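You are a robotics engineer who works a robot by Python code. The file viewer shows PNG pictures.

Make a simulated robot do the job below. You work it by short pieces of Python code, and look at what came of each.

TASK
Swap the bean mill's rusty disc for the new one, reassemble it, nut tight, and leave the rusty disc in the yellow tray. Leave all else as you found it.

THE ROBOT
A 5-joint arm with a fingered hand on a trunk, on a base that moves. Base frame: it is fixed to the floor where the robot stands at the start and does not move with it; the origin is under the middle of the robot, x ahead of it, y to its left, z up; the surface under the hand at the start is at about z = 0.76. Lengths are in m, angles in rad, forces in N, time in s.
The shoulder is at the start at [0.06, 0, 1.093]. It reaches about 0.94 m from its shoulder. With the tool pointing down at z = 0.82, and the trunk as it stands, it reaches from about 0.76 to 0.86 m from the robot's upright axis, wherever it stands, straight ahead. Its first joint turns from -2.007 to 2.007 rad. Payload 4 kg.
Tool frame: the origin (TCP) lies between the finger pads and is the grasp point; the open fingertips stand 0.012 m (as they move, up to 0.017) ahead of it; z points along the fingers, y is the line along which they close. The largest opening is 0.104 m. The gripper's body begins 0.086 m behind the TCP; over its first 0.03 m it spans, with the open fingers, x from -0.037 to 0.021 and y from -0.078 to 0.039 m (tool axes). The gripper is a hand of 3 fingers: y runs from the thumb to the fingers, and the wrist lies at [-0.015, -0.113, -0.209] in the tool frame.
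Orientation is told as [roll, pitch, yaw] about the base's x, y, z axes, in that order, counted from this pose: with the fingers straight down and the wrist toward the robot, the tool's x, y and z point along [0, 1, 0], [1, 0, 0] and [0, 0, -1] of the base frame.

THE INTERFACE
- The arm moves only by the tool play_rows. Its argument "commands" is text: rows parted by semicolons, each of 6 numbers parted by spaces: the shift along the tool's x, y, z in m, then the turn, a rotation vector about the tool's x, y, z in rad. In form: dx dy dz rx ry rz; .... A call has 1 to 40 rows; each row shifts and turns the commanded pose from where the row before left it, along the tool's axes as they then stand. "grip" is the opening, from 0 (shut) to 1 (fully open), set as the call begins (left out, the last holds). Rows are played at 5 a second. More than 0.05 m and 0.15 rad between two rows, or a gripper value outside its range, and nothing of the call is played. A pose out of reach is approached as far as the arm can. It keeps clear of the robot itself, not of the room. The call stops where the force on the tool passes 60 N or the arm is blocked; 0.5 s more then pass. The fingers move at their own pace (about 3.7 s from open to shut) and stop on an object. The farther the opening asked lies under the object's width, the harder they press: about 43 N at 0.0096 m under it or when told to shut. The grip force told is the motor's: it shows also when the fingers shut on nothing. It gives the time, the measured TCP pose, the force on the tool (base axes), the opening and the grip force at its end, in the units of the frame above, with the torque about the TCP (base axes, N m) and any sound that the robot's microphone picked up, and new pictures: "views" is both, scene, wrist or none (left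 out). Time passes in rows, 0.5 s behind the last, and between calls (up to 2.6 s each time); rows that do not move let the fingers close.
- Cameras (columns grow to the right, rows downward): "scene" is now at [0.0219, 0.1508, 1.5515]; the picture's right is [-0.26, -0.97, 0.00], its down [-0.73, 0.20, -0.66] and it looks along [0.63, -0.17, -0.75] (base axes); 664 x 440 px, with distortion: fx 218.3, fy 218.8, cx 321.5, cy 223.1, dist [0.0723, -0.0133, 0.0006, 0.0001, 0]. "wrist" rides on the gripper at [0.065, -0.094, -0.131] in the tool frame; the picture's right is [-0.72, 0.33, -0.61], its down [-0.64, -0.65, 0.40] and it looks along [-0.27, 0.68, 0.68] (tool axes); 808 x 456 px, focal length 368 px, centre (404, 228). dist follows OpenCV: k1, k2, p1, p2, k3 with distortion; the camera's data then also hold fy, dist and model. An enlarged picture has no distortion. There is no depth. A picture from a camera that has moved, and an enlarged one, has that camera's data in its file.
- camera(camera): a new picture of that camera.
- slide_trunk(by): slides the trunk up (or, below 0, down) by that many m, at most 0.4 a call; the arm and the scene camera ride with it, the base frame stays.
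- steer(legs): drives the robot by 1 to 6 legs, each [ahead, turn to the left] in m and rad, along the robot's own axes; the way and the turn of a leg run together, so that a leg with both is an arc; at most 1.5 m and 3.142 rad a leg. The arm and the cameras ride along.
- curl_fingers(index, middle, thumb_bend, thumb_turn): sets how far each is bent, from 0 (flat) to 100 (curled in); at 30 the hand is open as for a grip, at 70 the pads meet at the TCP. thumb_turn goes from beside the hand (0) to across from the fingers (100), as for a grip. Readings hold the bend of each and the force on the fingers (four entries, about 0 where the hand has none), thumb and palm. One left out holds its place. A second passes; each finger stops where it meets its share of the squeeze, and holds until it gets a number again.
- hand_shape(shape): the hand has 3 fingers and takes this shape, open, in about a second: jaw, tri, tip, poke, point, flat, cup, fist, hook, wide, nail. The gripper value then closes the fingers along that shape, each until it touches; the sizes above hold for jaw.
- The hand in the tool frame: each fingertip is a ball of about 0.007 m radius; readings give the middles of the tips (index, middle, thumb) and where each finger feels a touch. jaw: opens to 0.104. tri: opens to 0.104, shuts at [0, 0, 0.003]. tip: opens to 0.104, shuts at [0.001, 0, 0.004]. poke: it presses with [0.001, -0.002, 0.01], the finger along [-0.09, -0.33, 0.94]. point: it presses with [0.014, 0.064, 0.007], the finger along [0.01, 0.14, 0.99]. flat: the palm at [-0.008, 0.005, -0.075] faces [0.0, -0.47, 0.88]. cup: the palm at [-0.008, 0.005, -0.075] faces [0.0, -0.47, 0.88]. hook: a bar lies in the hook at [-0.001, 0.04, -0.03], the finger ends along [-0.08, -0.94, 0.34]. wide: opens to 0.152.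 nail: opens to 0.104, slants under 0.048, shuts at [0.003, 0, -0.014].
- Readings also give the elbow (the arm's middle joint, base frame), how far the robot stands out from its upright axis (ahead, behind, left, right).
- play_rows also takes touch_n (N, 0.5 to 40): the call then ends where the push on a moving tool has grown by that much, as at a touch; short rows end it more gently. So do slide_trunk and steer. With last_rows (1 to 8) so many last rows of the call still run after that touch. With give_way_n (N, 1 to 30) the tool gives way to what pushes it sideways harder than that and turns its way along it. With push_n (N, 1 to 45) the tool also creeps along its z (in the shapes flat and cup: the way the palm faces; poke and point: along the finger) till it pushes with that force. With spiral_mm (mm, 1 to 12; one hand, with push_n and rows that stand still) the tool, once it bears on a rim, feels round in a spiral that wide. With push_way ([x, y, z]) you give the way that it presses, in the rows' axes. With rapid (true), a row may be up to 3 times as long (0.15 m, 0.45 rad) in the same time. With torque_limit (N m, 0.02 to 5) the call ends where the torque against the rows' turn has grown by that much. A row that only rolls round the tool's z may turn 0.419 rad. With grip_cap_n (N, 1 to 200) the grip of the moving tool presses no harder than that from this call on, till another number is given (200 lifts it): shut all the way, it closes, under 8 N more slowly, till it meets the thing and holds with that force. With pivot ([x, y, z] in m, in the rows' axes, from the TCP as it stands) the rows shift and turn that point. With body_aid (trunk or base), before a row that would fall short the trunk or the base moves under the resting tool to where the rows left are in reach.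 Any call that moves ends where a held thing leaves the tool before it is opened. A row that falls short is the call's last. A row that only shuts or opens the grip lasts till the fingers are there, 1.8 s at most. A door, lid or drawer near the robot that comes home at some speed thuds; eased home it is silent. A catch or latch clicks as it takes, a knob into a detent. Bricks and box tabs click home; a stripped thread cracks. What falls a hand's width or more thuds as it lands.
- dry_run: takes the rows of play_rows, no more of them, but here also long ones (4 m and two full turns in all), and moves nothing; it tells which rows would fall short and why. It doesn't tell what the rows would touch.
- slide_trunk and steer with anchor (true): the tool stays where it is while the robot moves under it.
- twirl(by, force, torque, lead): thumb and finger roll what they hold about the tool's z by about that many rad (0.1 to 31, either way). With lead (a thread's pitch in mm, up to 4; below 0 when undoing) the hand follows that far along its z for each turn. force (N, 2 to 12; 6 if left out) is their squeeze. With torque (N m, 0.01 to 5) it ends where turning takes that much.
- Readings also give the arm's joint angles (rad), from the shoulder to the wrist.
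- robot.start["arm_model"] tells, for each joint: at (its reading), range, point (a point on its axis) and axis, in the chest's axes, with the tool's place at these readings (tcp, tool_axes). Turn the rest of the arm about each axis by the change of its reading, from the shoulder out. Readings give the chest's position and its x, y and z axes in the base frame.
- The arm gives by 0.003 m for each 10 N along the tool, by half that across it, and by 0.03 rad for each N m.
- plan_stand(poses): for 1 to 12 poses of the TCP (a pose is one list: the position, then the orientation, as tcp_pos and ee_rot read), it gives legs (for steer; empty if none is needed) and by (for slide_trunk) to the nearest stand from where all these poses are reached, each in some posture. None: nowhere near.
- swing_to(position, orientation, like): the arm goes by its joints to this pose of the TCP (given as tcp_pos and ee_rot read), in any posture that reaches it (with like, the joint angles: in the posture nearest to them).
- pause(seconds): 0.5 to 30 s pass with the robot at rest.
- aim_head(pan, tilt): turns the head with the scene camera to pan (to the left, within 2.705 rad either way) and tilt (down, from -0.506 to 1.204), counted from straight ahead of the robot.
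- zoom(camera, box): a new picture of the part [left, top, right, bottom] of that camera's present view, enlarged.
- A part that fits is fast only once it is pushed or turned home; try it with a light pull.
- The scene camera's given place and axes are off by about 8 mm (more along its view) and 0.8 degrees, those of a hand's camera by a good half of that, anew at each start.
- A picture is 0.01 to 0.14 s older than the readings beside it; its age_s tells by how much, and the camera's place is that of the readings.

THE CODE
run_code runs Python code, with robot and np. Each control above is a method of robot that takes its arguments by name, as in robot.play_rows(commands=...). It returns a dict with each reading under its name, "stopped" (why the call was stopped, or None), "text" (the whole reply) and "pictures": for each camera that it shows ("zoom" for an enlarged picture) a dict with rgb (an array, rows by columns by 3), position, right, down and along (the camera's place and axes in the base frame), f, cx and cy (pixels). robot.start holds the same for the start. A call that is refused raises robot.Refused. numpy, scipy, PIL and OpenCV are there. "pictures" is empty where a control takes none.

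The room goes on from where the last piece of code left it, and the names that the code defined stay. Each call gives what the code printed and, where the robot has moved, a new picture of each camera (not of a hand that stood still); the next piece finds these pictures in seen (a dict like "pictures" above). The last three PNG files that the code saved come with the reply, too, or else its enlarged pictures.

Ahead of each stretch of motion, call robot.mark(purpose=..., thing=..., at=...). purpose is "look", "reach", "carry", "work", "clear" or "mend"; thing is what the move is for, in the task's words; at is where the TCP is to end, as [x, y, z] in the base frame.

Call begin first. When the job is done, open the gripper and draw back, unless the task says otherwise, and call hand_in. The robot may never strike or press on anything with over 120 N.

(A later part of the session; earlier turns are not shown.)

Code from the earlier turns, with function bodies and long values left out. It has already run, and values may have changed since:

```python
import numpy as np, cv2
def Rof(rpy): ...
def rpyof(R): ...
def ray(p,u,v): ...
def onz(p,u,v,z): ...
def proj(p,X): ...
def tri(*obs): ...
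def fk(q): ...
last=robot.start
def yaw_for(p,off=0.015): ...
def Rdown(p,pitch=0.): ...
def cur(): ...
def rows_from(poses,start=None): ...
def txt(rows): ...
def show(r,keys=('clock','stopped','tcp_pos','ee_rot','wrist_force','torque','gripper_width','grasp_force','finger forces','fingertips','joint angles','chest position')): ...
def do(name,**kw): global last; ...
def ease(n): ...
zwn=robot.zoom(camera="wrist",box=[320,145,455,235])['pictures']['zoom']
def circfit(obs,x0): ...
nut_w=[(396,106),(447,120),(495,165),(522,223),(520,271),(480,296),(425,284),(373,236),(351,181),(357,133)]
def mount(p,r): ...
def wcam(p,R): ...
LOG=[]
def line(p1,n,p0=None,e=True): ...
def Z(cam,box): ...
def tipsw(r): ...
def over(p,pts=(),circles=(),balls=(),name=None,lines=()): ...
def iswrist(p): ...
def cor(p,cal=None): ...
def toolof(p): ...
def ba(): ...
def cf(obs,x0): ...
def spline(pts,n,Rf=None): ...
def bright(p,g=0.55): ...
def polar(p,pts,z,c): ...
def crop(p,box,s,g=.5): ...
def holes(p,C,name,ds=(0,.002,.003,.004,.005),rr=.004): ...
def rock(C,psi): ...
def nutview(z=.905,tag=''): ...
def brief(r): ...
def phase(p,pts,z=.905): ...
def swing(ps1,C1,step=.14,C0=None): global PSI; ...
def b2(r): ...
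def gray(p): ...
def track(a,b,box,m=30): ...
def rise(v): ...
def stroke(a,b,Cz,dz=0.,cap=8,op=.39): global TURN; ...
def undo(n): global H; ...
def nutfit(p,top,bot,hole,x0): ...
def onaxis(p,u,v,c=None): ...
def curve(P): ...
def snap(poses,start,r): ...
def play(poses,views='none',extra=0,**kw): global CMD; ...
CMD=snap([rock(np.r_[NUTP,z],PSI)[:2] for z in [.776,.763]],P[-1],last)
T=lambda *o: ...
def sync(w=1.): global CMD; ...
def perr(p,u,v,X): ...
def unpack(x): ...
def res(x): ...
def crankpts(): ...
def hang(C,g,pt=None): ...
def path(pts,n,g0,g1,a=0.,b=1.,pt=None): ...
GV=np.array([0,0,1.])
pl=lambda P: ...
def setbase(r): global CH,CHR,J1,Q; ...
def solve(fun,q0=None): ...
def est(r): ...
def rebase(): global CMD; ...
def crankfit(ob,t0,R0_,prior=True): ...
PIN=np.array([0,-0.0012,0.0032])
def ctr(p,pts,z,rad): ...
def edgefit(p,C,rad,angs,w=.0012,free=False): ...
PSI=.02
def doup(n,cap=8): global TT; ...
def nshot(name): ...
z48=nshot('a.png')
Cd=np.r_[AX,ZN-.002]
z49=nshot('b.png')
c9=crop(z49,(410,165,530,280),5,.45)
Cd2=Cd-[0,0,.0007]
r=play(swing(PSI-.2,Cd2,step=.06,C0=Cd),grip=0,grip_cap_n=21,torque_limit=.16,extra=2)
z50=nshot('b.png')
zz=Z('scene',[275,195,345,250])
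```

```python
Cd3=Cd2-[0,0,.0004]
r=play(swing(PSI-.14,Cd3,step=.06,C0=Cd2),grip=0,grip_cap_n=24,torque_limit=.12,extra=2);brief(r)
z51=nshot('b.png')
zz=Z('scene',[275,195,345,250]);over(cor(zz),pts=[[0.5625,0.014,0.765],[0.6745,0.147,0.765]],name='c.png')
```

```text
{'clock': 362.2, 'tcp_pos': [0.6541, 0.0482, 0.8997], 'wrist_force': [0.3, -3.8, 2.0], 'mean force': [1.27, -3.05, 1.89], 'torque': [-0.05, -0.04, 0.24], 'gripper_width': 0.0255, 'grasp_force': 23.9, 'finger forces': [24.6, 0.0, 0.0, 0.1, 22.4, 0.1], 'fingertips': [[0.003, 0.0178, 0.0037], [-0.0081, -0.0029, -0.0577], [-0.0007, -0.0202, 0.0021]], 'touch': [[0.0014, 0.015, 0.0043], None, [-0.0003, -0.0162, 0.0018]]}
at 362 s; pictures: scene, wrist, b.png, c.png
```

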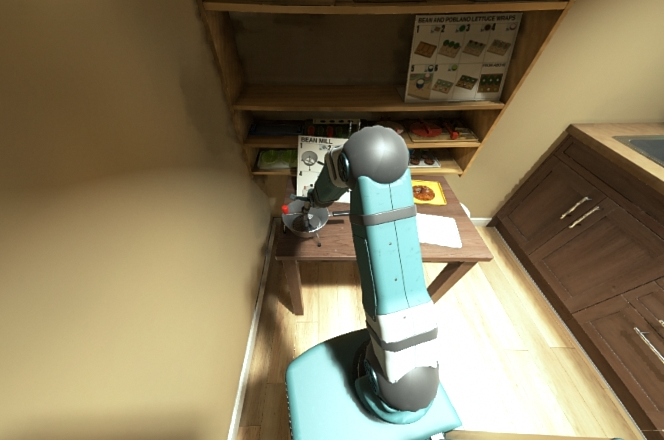

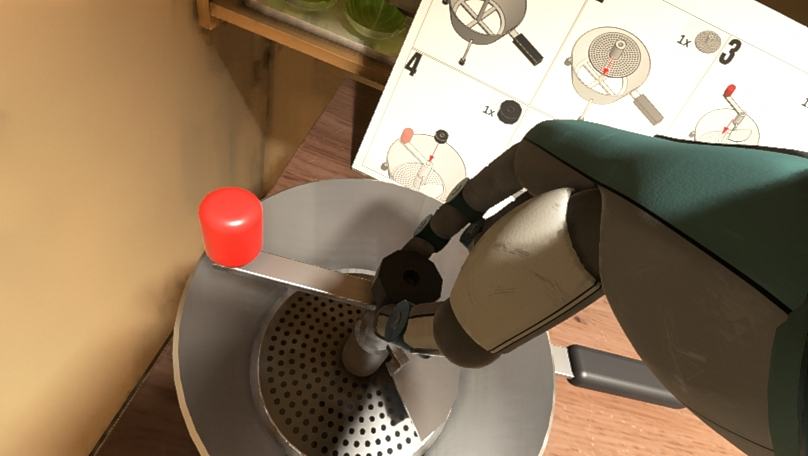

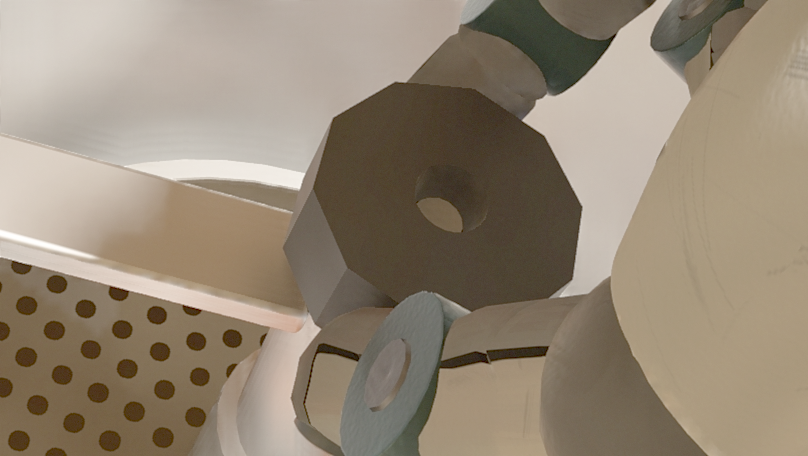

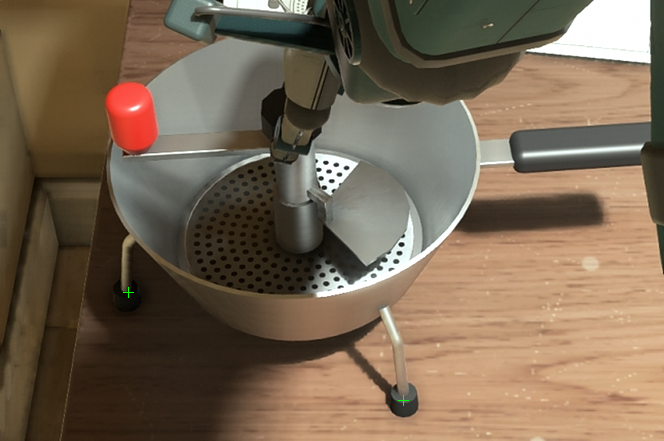

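```python
print(phase(z51,[(397,82),(474,89),(545,136),(582,207),(573,279),(334,117),(313,189),(348,267)],.9057))
print(last['text'])
for i in range(3):
    c=robot.camera(camera='wrist');print({k:c[k] for k in c if k not in('pictures','text')})
```

```text
(array([0.6579, 0.0468]), 21.1)
clock: 362.2
tcp_pos: [0.6541, 0.0482, 0.8997]
ee_rot: [0.373, -0.005, -0.418]
wrist_force: [0.3, -3.8, 2.0]
mean force: [1.27, -3.05, 1.89]
torque: [-0.05, -0.04, 0.24]
gripper_width: 0.0255
grasp_force: 23.9
shape: tip
bend: [61.0, 100.0, 58.0, 100.0]
finger forces: [24.6, 0.0, 0.0, 0.1, 22.4, 0.1]
fingertips: [[0.003, 0.0178, 0.0037], [-0.0081, -0.0029, -0.0577], [-0.0007, -0.0202, 0.0021]]
touch: [[0.0014, 0.015, 0.0043], -, [-0.0003, -0.0162, 0.0018]]
joint angles: [-0.021, 0.583, 0.0, 1.937, 0.0, -0.115, 0.569]
elbow: [0.2807, 0.0078, 1.3561]
joints allow a turn about the tool's z of: [0.0, 0.0]
trunk travel left (down, up): [-0.606, 0.384]
robot x, y, heading: [0.0009, 0.0012, 0.008]
stands out: [0.698, 0.286, 0.326, 0.326]
chest position: [0.0002, -0.0005, 1.092]
chest axes: [[1.0, 0.0043, 0.0], [-0.0043, 1.0, 0.0004], [0.0, -0.0004, 1.0]]
head pan, tilt: [-0.264, 0.855]
{'stopped': None, 'taken': ''}
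{'stopped': None, 'taken': ''}
{'stopped': None, 'taken': ''}
at 362 s; pictures: none, as the robot has not moved
```

```python
END=np.array([0.53,-0.07,0.99])
robot.mark(purpose="clear",thing="nut",at=END.tolist())
C0=CMD[0]+CMD[1]@PIN;g0=-CMD[1][2]
r=play([CMD]*4+[hang(C0+[0,0,.008],g0)[:2]]+path([C0+[0,0,.008],C0+[-.003,-.003,.045],[0.60,0.0,0.98],END],10,g0,GV,.15,.9),grip=.7);brief(r)
f1=Z('scene',[276,196,356,250]);over(f1,name='a.png')
f2=Z('wrist',[0,0,420,300]);over(bright(f2,.8),name='b.png')
f3=Z('scene',[270,125,500,270]);over(f3,name='c.png')
```

```text
{'clock': 367.1, 'tcp_pos': [0.5294, -0.0687, 0.9904], 'wrist_force': [0.0, 0.2, 0.4], 'torque': [-0.04, 0.0, 0.04], 'gripper_width': 0.0758, 'grasp_force': 0.0, 'finger forces': [0.0, 0.0, 0.0, 0.1, 0.0, 0.1], 'fingertips': [[-0.0005, 0.0436, 0.0046], [-0.0096, -0.0044, -0.0477], [0.0003, -0.045, 0.0035]]}
at 367 s; pictures: scene, wrist, a.png, b.png, c.png
```

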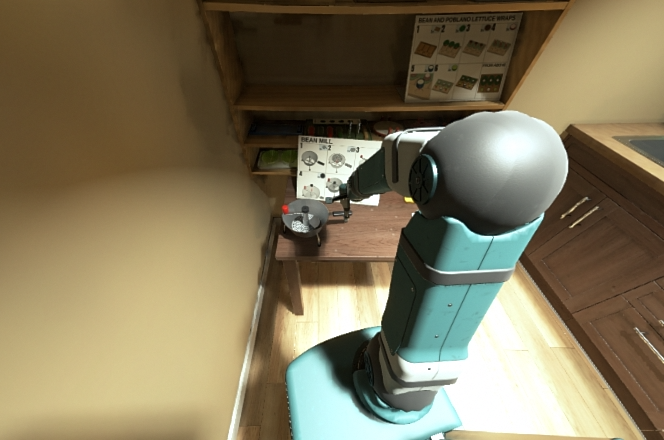

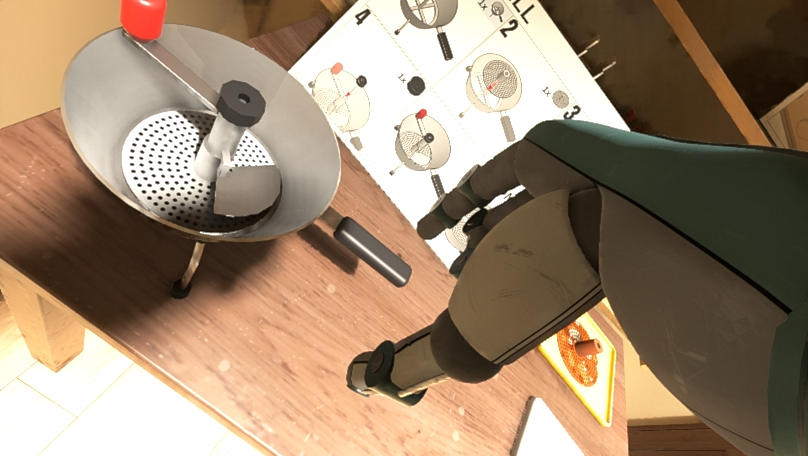

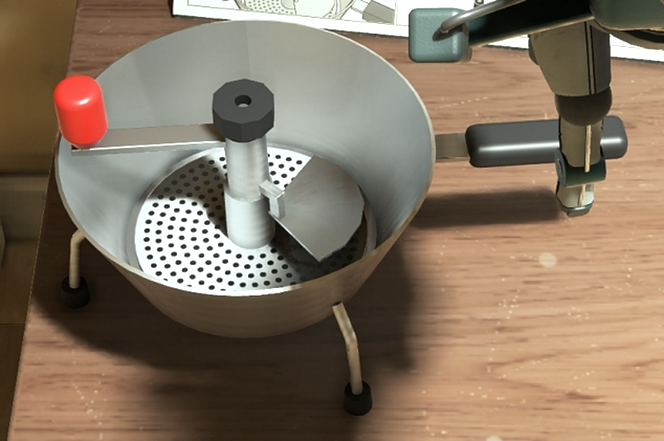

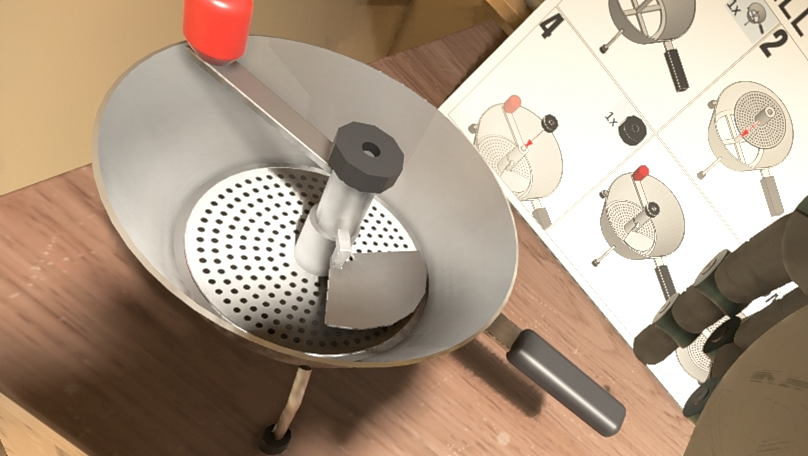

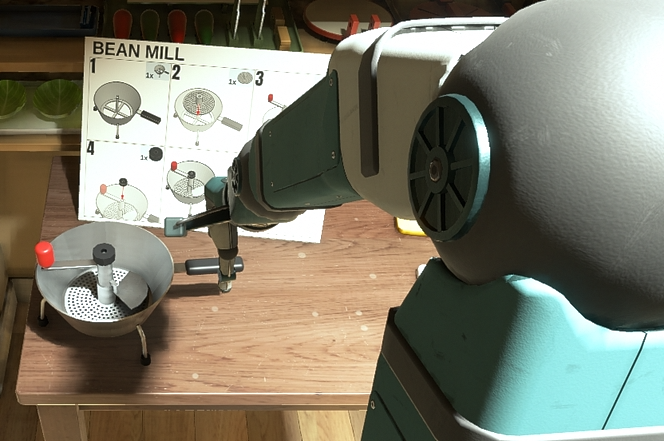

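Request:
hand_in()

```text
Handed in.
```

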